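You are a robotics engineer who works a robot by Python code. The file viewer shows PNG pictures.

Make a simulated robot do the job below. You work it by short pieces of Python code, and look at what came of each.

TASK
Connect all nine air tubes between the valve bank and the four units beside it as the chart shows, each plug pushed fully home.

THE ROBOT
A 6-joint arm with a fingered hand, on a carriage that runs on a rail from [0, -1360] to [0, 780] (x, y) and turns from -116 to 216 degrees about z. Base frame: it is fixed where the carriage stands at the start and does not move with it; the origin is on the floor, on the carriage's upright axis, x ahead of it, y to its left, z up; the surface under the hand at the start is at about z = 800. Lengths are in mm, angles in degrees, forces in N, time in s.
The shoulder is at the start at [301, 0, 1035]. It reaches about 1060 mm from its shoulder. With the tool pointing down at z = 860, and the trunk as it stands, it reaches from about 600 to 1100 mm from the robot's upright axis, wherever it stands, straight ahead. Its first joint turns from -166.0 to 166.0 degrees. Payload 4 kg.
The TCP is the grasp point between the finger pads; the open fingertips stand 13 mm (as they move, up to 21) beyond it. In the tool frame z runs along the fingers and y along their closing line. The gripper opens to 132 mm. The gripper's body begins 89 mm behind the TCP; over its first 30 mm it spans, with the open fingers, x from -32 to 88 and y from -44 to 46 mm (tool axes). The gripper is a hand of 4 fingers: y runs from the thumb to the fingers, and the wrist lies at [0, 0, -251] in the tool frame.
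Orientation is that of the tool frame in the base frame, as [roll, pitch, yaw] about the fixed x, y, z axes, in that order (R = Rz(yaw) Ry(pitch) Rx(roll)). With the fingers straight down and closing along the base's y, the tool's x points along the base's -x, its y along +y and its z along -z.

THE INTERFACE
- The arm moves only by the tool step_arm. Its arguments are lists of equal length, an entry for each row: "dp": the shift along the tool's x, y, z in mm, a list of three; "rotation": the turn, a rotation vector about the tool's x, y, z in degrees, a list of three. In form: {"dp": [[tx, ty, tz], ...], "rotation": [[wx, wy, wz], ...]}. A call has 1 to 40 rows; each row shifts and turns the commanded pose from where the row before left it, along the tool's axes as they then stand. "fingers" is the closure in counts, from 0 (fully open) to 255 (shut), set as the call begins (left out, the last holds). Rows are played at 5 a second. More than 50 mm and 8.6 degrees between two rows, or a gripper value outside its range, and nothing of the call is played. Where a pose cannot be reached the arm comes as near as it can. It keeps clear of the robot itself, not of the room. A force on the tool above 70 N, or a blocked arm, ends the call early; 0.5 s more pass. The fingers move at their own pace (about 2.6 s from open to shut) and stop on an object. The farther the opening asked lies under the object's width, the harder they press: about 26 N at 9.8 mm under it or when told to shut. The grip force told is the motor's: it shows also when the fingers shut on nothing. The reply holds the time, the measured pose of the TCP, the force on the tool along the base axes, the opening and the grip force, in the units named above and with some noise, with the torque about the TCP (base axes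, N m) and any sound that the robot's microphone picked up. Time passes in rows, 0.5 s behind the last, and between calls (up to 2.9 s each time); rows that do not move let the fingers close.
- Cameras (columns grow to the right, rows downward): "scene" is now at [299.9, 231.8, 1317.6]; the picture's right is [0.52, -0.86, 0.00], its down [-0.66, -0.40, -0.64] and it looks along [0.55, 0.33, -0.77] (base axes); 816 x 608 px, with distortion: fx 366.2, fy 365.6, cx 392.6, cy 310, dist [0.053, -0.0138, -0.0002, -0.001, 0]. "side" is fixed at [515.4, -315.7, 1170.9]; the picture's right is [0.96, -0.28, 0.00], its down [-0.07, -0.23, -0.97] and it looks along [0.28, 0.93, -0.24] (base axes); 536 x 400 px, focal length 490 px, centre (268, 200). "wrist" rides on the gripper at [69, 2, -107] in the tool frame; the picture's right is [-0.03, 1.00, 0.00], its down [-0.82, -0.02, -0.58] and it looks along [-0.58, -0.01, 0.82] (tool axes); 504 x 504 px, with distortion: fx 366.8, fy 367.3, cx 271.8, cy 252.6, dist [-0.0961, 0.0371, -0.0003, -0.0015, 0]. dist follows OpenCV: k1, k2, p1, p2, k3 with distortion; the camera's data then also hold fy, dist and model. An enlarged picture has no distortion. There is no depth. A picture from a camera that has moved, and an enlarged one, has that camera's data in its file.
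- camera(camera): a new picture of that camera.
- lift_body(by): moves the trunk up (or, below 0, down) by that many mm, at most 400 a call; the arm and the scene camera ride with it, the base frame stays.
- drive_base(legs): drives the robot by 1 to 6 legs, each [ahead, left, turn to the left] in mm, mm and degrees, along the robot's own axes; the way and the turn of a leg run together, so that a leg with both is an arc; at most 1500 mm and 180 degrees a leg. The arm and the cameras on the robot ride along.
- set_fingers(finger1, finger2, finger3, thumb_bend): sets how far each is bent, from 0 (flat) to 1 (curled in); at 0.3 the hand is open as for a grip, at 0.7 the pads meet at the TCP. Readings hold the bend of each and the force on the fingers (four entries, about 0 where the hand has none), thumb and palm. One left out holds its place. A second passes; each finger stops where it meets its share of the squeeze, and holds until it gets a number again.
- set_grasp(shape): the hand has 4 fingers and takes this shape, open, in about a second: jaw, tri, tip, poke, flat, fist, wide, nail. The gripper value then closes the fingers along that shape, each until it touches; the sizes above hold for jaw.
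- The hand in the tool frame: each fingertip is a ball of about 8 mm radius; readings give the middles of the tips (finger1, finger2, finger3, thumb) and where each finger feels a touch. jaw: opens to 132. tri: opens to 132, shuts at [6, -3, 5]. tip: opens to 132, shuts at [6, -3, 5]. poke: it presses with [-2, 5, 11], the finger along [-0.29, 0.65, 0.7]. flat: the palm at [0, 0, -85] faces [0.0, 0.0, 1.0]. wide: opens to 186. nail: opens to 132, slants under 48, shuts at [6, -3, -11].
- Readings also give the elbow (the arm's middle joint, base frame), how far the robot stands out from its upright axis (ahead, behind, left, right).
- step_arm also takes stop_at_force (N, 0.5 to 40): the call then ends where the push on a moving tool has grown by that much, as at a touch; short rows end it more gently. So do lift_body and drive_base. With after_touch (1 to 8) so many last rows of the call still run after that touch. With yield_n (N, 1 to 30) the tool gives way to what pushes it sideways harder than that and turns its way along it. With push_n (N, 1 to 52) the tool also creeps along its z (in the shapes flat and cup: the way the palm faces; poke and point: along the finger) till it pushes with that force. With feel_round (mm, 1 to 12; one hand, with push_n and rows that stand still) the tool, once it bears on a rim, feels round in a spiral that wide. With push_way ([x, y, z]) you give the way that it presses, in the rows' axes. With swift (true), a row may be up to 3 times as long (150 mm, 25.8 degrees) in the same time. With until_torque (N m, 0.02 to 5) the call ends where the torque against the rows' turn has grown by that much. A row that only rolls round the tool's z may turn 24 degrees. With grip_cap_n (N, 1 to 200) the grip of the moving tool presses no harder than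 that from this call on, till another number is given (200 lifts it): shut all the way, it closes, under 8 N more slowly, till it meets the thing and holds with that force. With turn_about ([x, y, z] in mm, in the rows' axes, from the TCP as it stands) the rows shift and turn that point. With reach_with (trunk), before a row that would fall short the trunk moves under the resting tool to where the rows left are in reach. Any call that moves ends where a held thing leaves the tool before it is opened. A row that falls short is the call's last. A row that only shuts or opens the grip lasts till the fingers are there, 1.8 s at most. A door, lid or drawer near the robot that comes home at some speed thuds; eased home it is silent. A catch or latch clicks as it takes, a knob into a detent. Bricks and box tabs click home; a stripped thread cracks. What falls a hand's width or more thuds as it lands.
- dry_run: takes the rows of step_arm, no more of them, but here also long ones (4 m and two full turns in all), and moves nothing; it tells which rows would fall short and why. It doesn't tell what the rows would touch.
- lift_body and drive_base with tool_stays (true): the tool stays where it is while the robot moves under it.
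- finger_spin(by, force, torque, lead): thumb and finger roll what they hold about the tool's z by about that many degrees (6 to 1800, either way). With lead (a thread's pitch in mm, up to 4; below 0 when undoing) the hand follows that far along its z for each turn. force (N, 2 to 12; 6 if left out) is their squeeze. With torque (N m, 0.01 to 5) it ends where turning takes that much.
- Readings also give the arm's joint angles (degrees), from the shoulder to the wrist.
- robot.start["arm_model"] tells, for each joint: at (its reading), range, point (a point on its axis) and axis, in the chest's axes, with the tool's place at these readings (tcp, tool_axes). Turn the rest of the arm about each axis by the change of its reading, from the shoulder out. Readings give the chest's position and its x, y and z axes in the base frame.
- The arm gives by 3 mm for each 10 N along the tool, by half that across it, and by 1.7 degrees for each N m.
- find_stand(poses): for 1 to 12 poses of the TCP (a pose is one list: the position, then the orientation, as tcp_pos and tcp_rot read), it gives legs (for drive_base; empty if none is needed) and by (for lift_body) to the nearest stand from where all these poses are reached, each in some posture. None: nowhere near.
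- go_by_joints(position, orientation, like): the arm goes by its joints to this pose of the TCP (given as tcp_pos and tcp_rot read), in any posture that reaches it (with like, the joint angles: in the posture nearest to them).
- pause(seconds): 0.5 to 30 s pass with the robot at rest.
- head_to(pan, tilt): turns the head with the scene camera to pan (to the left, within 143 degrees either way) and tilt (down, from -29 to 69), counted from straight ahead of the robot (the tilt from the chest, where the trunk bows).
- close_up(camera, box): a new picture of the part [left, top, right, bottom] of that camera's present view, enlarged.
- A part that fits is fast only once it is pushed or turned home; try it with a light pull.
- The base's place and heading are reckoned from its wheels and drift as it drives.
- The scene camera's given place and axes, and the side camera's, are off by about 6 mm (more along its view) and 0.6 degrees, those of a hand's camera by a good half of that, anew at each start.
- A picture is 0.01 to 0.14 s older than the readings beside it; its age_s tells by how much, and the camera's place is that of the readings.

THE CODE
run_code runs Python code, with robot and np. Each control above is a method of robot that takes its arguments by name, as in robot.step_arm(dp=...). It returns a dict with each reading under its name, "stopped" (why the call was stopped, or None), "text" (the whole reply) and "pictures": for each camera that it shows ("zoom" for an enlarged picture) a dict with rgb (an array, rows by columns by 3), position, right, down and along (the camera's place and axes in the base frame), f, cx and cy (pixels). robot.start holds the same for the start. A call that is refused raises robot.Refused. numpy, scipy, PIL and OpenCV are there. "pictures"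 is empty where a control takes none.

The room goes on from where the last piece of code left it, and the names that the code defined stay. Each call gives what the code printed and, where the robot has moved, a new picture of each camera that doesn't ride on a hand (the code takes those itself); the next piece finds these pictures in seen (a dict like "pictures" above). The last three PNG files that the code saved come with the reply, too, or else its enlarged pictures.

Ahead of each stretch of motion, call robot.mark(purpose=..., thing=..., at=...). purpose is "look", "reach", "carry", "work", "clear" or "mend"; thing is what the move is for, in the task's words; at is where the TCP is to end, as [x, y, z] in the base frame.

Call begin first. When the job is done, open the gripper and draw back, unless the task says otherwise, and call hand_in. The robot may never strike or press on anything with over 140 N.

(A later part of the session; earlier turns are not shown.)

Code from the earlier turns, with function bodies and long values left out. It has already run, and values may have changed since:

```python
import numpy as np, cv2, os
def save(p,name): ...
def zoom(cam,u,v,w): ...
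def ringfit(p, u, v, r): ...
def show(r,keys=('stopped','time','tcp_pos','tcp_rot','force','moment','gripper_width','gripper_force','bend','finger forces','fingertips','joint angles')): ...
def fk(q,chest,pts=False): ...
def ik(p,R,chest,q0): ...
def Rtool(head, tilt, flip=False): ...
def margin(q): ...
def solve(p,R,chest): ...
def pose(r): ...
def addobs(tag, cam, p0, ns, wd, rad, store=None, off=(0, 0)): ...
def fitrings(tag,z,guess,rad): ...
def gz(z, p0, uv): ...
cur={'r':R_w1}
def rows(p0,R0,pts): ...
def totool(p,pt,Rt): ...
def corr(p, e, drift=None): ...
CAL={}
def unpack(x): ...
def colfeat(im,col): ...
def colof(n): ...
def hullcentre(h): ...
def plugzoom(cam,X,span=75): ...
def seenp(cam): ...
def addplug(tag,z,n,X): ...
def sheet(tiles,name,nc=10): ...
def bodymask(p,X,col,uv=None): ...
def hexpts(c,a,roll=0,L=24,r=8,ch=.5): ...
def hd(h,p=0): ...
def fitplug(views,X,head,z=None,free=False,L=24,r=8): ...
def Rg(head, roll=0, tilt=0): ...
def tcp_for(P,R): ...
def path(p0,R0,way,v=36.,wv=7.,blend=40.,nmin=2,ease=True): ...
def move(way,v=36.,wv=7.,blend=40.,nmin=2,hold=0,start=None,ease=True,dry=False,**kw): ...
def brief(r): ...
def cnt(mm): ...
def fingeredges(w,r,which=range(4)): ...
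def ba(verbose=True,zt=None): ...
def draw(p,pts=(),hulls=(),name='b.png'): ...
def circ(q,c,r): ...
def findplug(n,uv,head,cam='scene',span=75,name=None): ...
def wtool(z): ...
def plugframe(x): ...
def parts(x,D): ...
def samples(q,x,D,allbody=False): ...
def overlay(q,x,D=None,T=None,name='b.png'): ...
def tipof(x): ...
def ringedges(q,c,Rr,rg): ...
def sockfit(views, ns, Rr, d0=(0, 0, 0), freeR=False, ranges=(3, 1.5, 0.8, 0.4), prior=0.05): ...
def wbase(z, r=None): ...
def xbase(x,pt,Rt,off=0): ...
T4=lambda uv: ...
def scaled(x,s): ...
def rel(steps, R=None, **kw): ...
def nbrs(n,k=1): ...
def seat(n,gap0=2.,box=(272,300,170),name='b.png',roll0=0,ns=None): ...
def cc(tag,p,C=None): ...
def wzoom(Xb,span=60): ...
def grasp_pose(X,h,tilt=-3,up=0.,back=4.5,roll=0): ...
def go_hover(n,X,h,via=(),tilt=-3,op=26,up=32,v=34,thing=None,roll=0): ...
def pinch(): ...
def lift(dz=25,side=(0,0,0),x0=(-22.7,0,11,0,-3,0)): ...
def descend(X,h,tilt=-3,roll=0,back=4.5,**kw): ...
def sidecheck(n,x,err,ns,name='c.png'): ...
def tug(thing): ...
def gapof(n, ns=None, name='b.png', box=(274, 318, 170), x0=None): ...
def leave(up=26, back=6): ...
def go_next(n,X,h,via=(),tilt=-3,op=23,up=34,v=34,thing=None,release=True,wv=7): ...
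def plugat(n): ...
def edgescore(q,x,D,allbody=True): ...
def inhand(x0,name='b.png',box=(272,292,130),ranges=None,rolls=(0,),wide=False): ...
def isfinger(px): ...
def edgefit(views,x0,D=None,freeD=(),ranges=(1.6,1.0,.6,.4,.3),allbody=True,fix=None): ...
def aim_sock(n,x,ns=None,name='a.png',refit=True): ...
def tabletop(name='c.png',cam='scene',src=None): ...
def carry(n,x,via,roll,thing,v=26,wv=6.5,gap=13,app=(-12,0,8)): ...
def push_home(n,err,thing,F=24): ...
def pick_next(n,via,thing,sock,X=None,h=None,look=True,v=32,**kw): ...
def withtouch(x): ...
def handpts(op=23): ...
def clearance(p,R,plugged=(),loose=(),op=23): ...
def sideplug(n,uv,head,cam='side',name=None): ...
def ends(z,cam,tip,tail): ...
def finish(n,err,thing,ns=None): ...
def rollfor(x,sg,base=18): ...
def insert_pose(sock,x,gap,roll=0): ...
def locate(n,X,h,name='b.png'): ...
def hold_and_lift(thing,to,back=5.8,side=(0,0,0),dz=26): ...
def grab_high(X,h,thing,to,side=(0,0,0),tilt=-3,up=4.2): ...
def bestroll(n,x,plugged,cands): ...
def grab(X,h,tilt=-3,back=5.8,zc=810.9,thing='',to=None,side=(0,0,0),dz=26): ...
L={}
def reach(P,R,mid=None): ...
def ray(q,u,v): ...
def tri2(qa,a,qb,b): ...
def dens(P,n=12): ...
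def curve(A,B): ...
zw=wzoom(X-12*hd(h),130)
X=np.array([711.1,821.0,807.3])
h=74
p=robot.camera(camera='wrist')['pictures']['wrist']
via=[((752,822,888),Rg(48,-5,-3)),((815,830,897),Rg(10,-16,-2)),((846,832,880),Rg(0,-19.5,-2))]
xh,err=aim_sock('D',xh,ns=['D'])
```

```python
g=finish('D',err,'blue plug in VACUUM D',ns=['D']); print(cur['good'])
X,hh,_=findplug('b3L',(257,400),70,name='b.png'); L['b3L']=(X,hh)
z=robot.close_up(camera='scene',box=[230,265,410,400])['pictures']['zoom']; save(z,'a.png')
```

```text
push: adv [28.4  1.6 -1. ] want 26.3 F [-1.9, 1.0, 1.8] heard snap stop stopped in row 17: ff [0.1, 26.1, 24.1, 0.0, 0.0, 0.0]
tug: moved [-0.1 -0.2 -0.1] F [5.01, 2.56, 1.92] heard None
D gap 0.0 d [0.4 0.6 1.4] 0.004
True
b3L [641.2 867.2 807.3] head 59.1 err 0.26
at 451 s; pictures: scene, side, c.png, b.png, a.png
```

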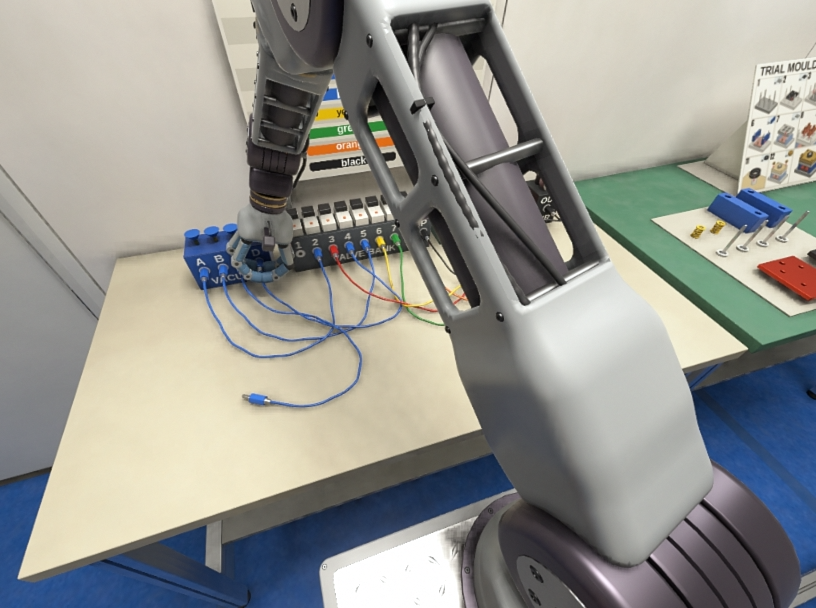

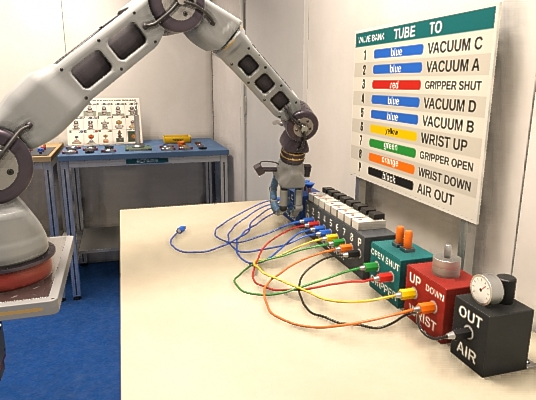

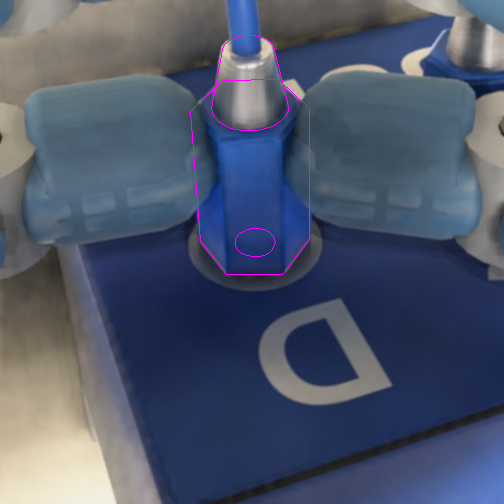

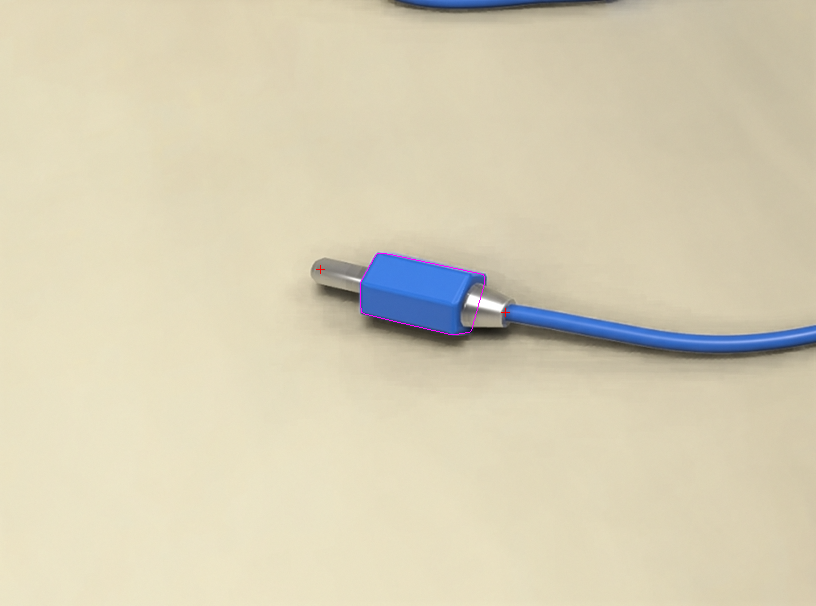

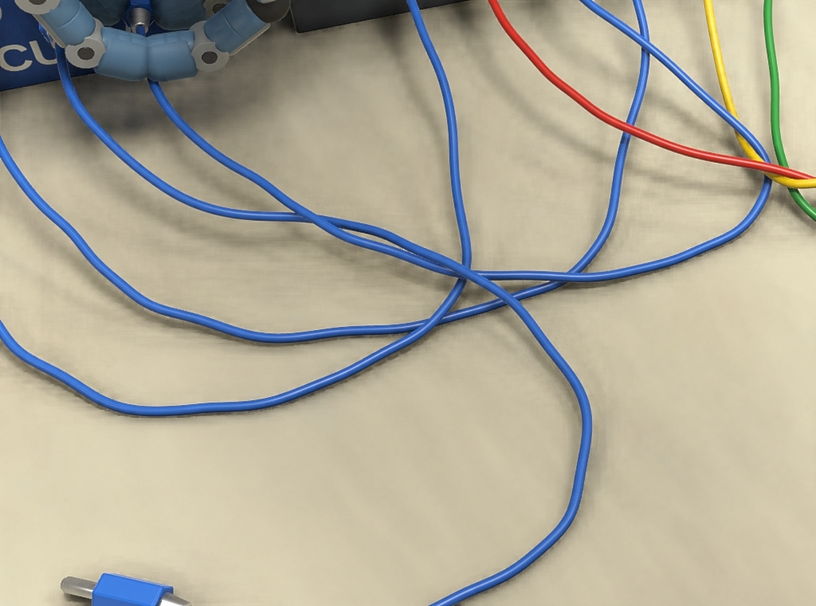

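```python
X,h=L['b3L']
via=[((745,835,908),Rg(30,-7,-3))]
X,h=go_next('b3L',X,h,via=via,thing='last blue plug',v=28); cur['X']=(X,h); print(cur['ok'])
xh=None
if cur['ok']:
    xh=grab(X,h,thing='last blue plug to valve 1',to=CAL['sock']['1']-[64,0,5],side=(4,-2,0)); print(xh)
    if xh is not None: print(rollfor(xh,1)); bestroll('1',xh,['2','3','D','C'],[15,18,21])
```

```text
hover [628.8, 848.2, 836.3] [-179.9, -2.9, -121.2] None F [0.2, -0.5, -0.3] w 23.9 q [-38.2, 25.5, 0.0, 126.6, -2.3, 30.6, -108.2]
b3L edges [639.3 865.8 809.6] on table [640.1 867.  807.3] vs prior [-1.1 -0.2] head 59.0 pitch -3.6 roll 1.0 err 0.056 [53. 67. 68.]
False
at 457 s; pictures: scene, side, b.png
```

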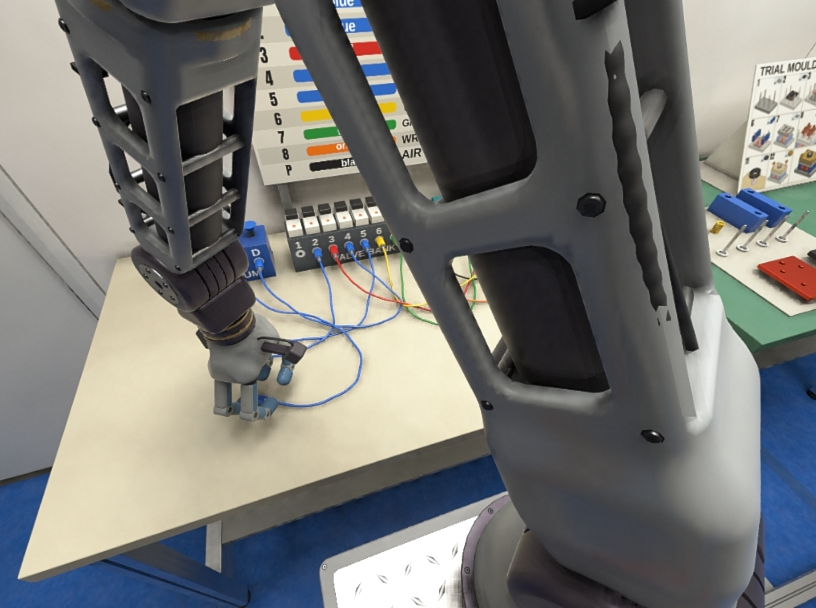

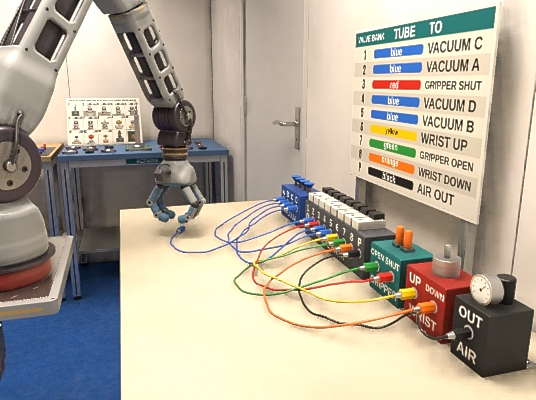

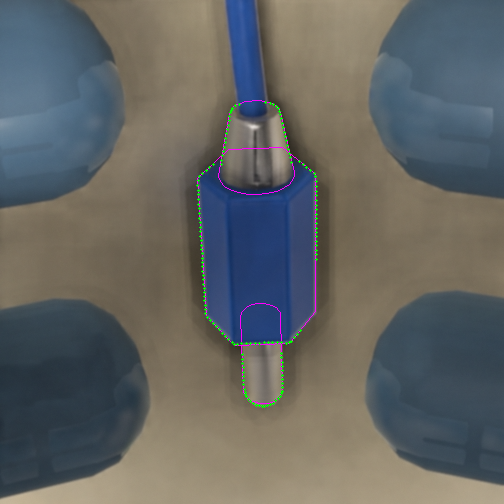

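```python
X=np.array([640.,866.8,807.3]); h=59
xh=grab(X,h,thing='last blue plug to valve 1',to=CAL['sock']['1']-[64,0,5],side=(4,-2,0)); print(xh)
if xh is not None:
    ro=rollfor(xh,1); print(ro); c=bestroll('1',xh,['2','3','D','C'],[15,18,19,21])
    if abs(xh[5])<6 and dict(c)[19]>1:
        via=[((690,815,900),Rg(42,4,-3)),((800,770,912),Rg(8,16,-2)),((844,760,884),Rg(0,19,-2))]
        r=carry('1',xh,via,19,'last blue plug to valve 1',v=26)
        xh,err=aim_sock('1',xh,ns=['1'])
```

```text
down: pinch z 810.8 F [-0.6, 0.3, 0.4] touch None
shut: [627.8, 845.8, 801.4] F [-0.1, 0.0, 1.0] ff [0.1, 6.2, 6.3, 0.0] g 9.9 tips [[-17.9, 11.6, -11.8], [-17.8, -12.1, -11.0]] touch [None, [-17.3, 7.5, -6.5], [-15.9, -6.5, -5.8], None]
lift: ff [0.1, 15.5, 15.5, 0.0] touch [None, [-16.7, 6.9, -6.2], [-16.6, -6.7, -5.2], None] None w 0.1
in hand [-25.6  -0.3  -5.4   0.4  -1.9  -0.9] tip [-52.8  -0.5  -6.3] err 0.048 edges [100.  57.  51.]
[-25.4  -0.3  -5.6   0.4  -1.9  -0.9]
18.0
[(15, 1.0), (18, 2.5), (19, 2.9), (21, 3.7)]
carried [868.5, 754.7, 841.2] [-160.9, -2.1, 180.0] None F [0.6, -0.6, 0.0] ff [0.1, 23.7, 23.1, 0.0] q [-22.7, 44.8, 0.0, 88.6, -19.8, 57.9, -54.9] None
refit [-25.6  -0.3  -5.6   0.6  -1.9  -0.5] tip moved [-0.3 -0.1 -0. ] 0.068 [66. 37. 69.]
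1 d [-0.5 -0.7  0.1] err 0.002 [('1', 72)] socket-tip [12.2 -1.4  1.8] axis [57.3  0.  -0.1]
at 466 s; pictures: scene, side, b.png, a.png
```

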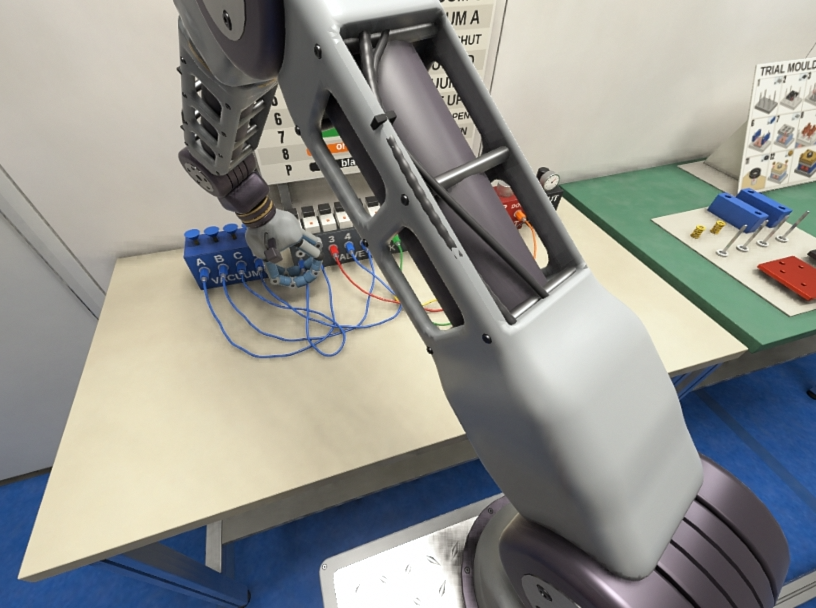

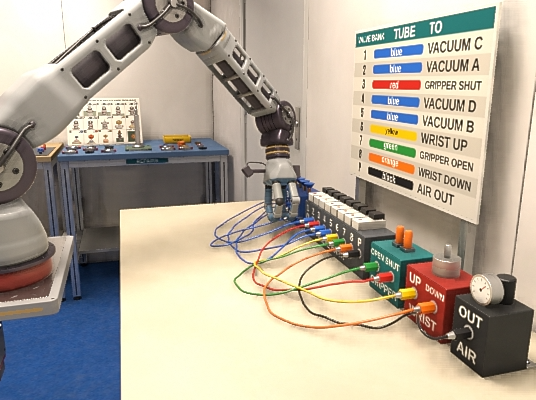

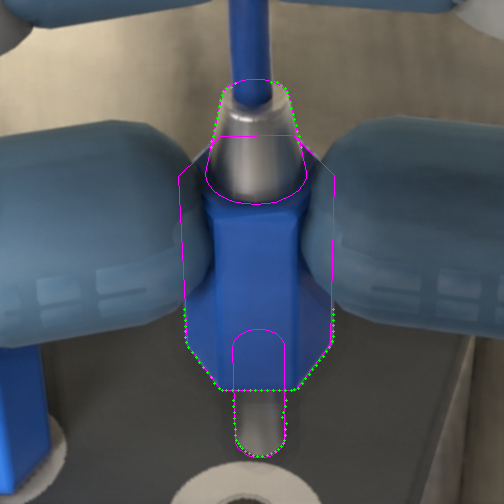

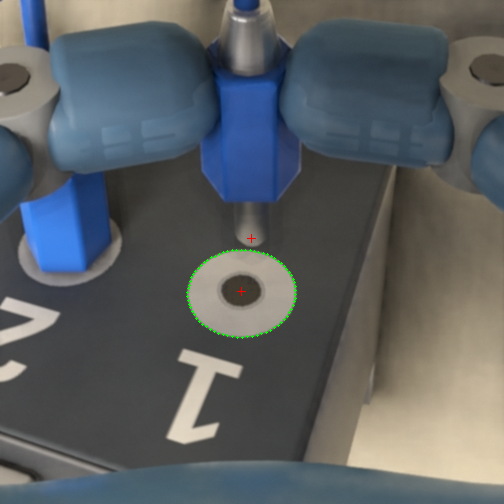

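```python
g=finish('1',err,'last blue plug in valve 1',ns=['1']); print(cur['good'])
```

```text
push: adv [28.5 -0.3  1.1] want 27.5 F [-1.6, 1.0, 0.5] heard snap stop stopped in row 17: ff [0.1, 25.8, 25.3, 0.0, 0.0, 0.0]
tug: moved [-0.1  0.3  0.4] F [5.53, -0.53, -1.4] heard None
1 gap -0.1 d [-0.4  0.5 -0.8] 0.004
True
at 471 s; pictures: scene, side, c.png
```

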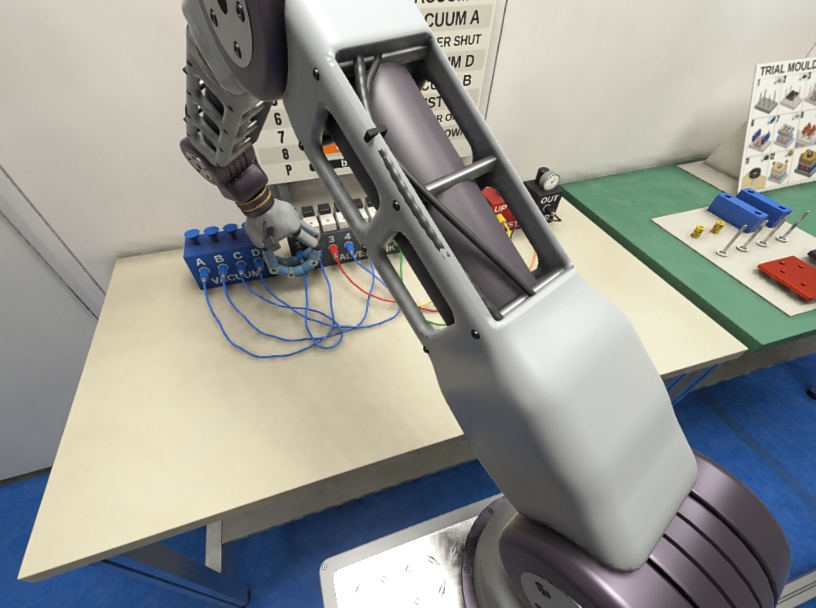

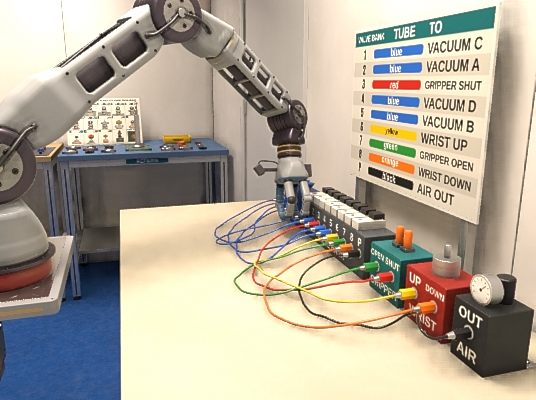

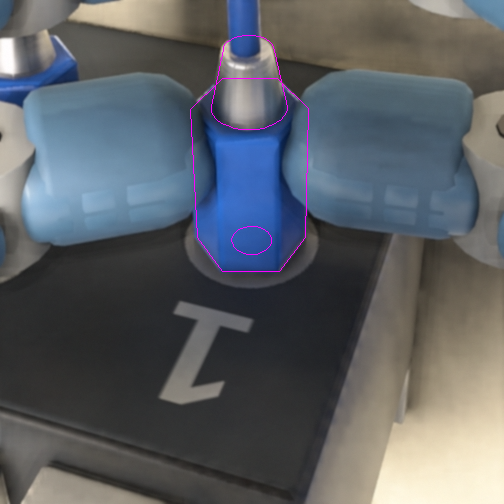

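```python
p0,R0=pose(cur['r']); end=np.array([620,400,985.])
robot.mark(purpose='clear',thing='last blue plug in valve 1',at=end.tolist())
u=-R0[:,2]; b=np.array([-1.,0,0])
r=rel([[0,0,0],[0,0,0],u*3,u*8+b,u*11+b*3],fingers=cnt(23)); print(r['stopped'],r['force'])
if not r['stopped'] and np.linalg.norm(r['force'])<3:
    p0,R0=pose(r)
    way=[(p0+[-22,6,34],R0),((770,660,965),Rg(0,8,-2)),(end,Rg(0,0,0))]
    print(move(way,v=34,blend=26,dry=True)['text'][:60])
    r=move(way,v=34,blend=26,hold=1,fingers=0); brief(r)
z=robot.close_up(camera='scene',box=[175,205,325,317])['pictures']['zoom']; save(z,'a.png')
z=robot.close_up(camera='scene',box=[285,185,445,304])['pictures']['zoom']; save(z,'b.png')
z=robot.close_up(camera='scene',box=[425,160,575,272])['pictures']['zoom']; save(z,'c.png')
```

```text
None [-0.6, 0.1, 0.8]
every row is in reach
fingertips at the last pose, as now be
t 477.1 stop None tcp [619.7, 401.6, 983.6] [179.8, 0.3, -179.6] F [-0.6, 0.4, 0.5] M [0.01, -0.01, 0.04] w 131.8 0.0
  ff [0.0, 0.0, 0.0, 0.1, 0.0, 0.0] tips [[18.6, 73.6, 5.3], [-18.2, 74.5, 4.4], [-17.8, -74.0, 4.4], [17.7, -73.5, 5.4]] q [31.4, 3.1, 0.0, 128.7, 0.5, 47.9, -121.6]
at 477 s; pictures: scene, side, a.png, b.png, c.png
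```

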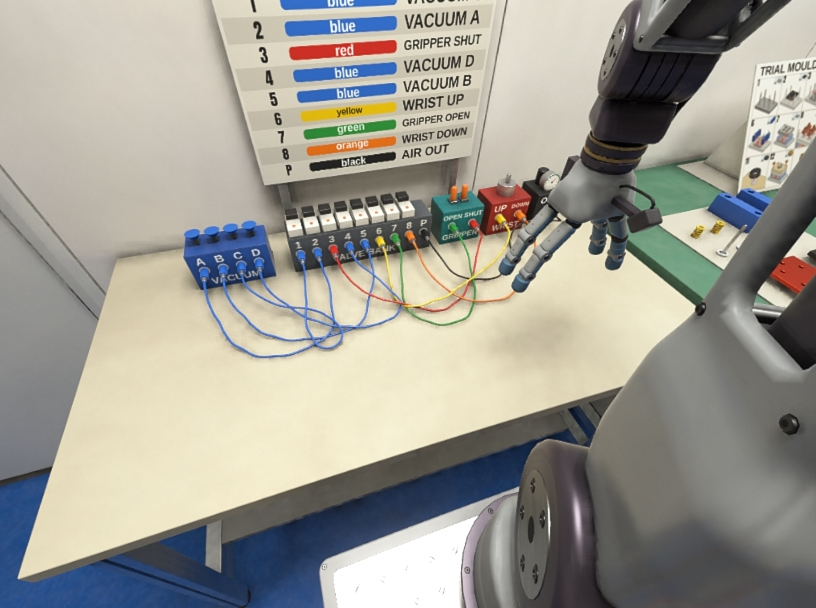

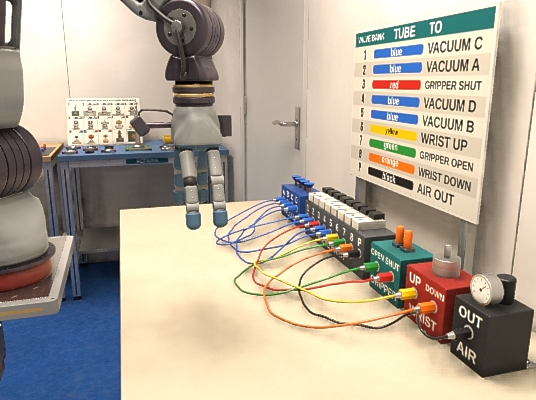

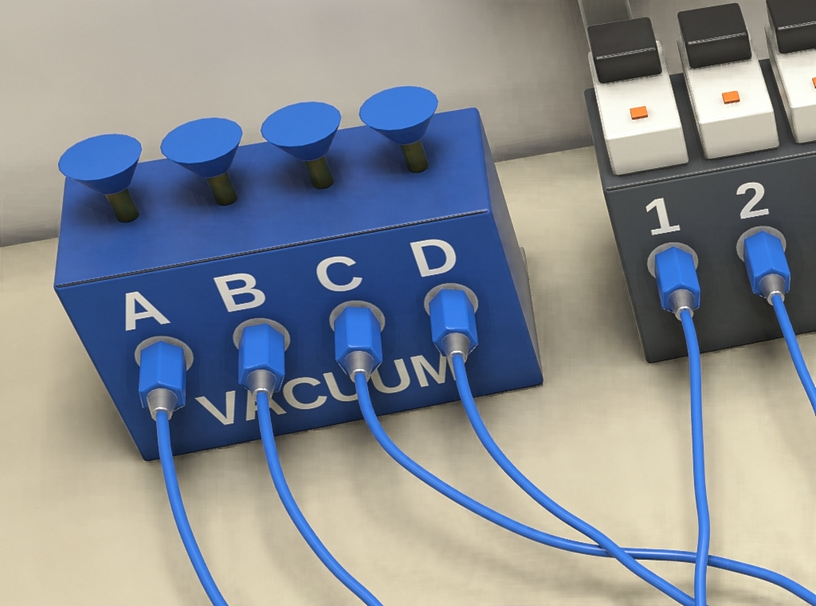

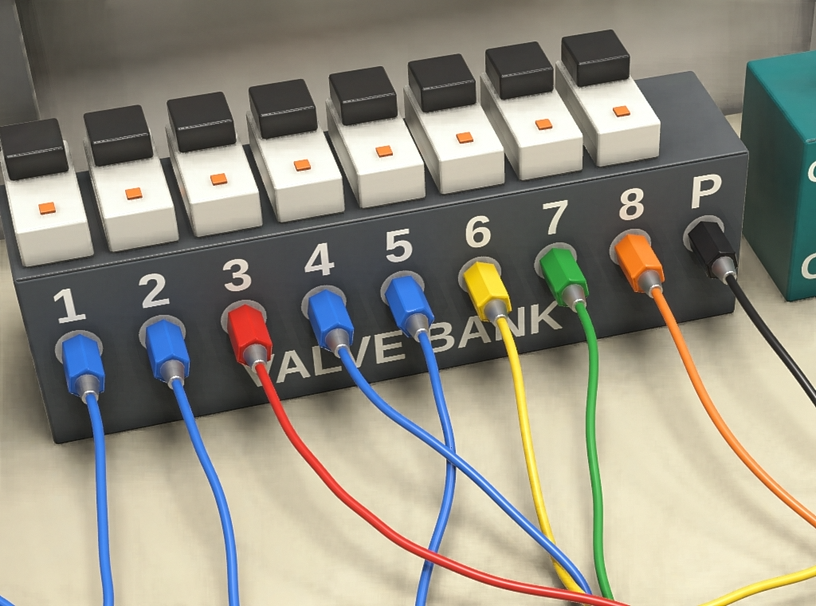

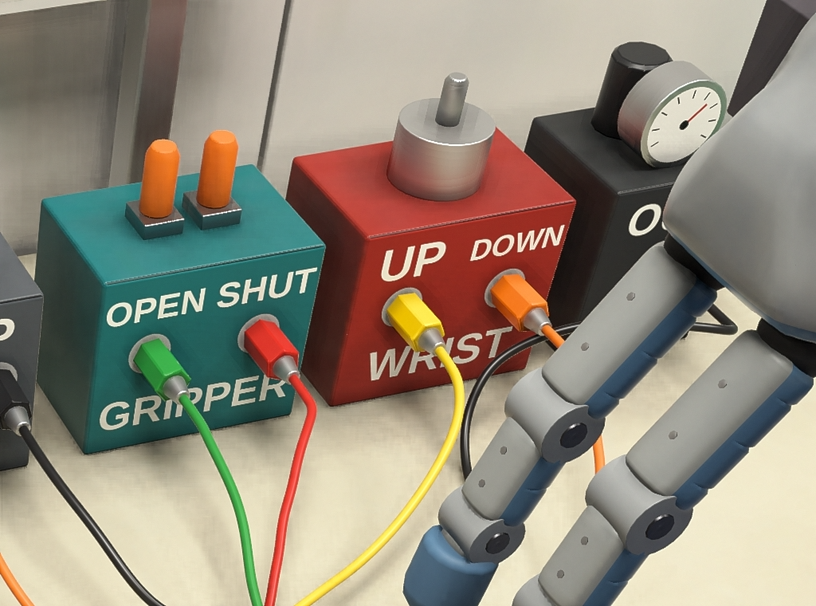

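```python
z=robot.close_up(camera='side',box=[350,245,510,365])['pictures']['zoom']; save(z,'a.png')
z=robot.close_up(camera='side',box=[268,185,388,275])['pictures']['zoom']; save(z,'b.png')
z=robot.close_up(camera='scene',box=[195,225,425,375])['pictures']['zoom']; save(z,'c.png')
```

```text
at 477 s; pictures: a.png, b.png, c.png
```

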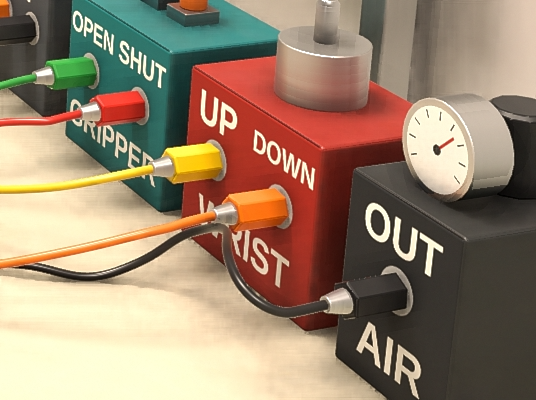

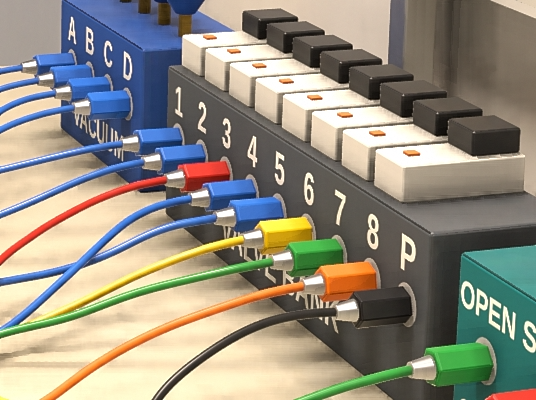

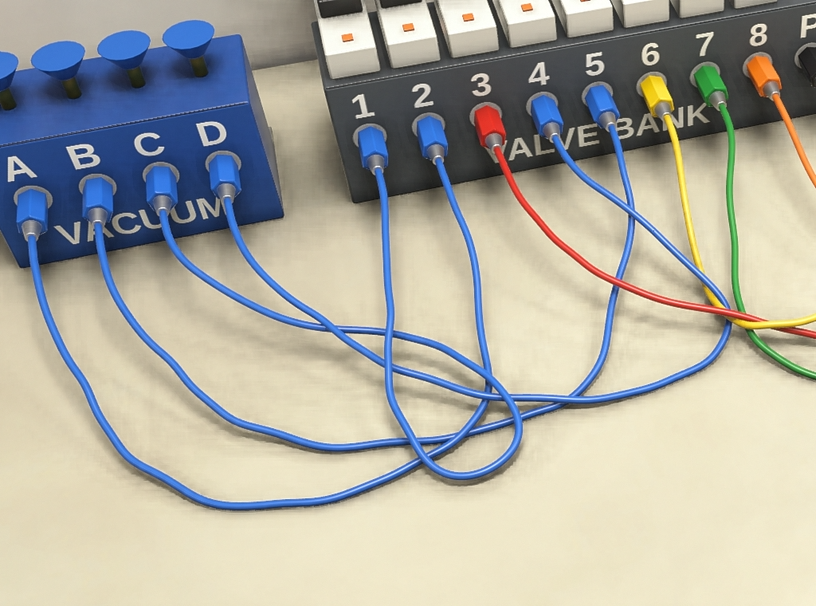

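Request:
hand_in()

```text
Handed in.
```

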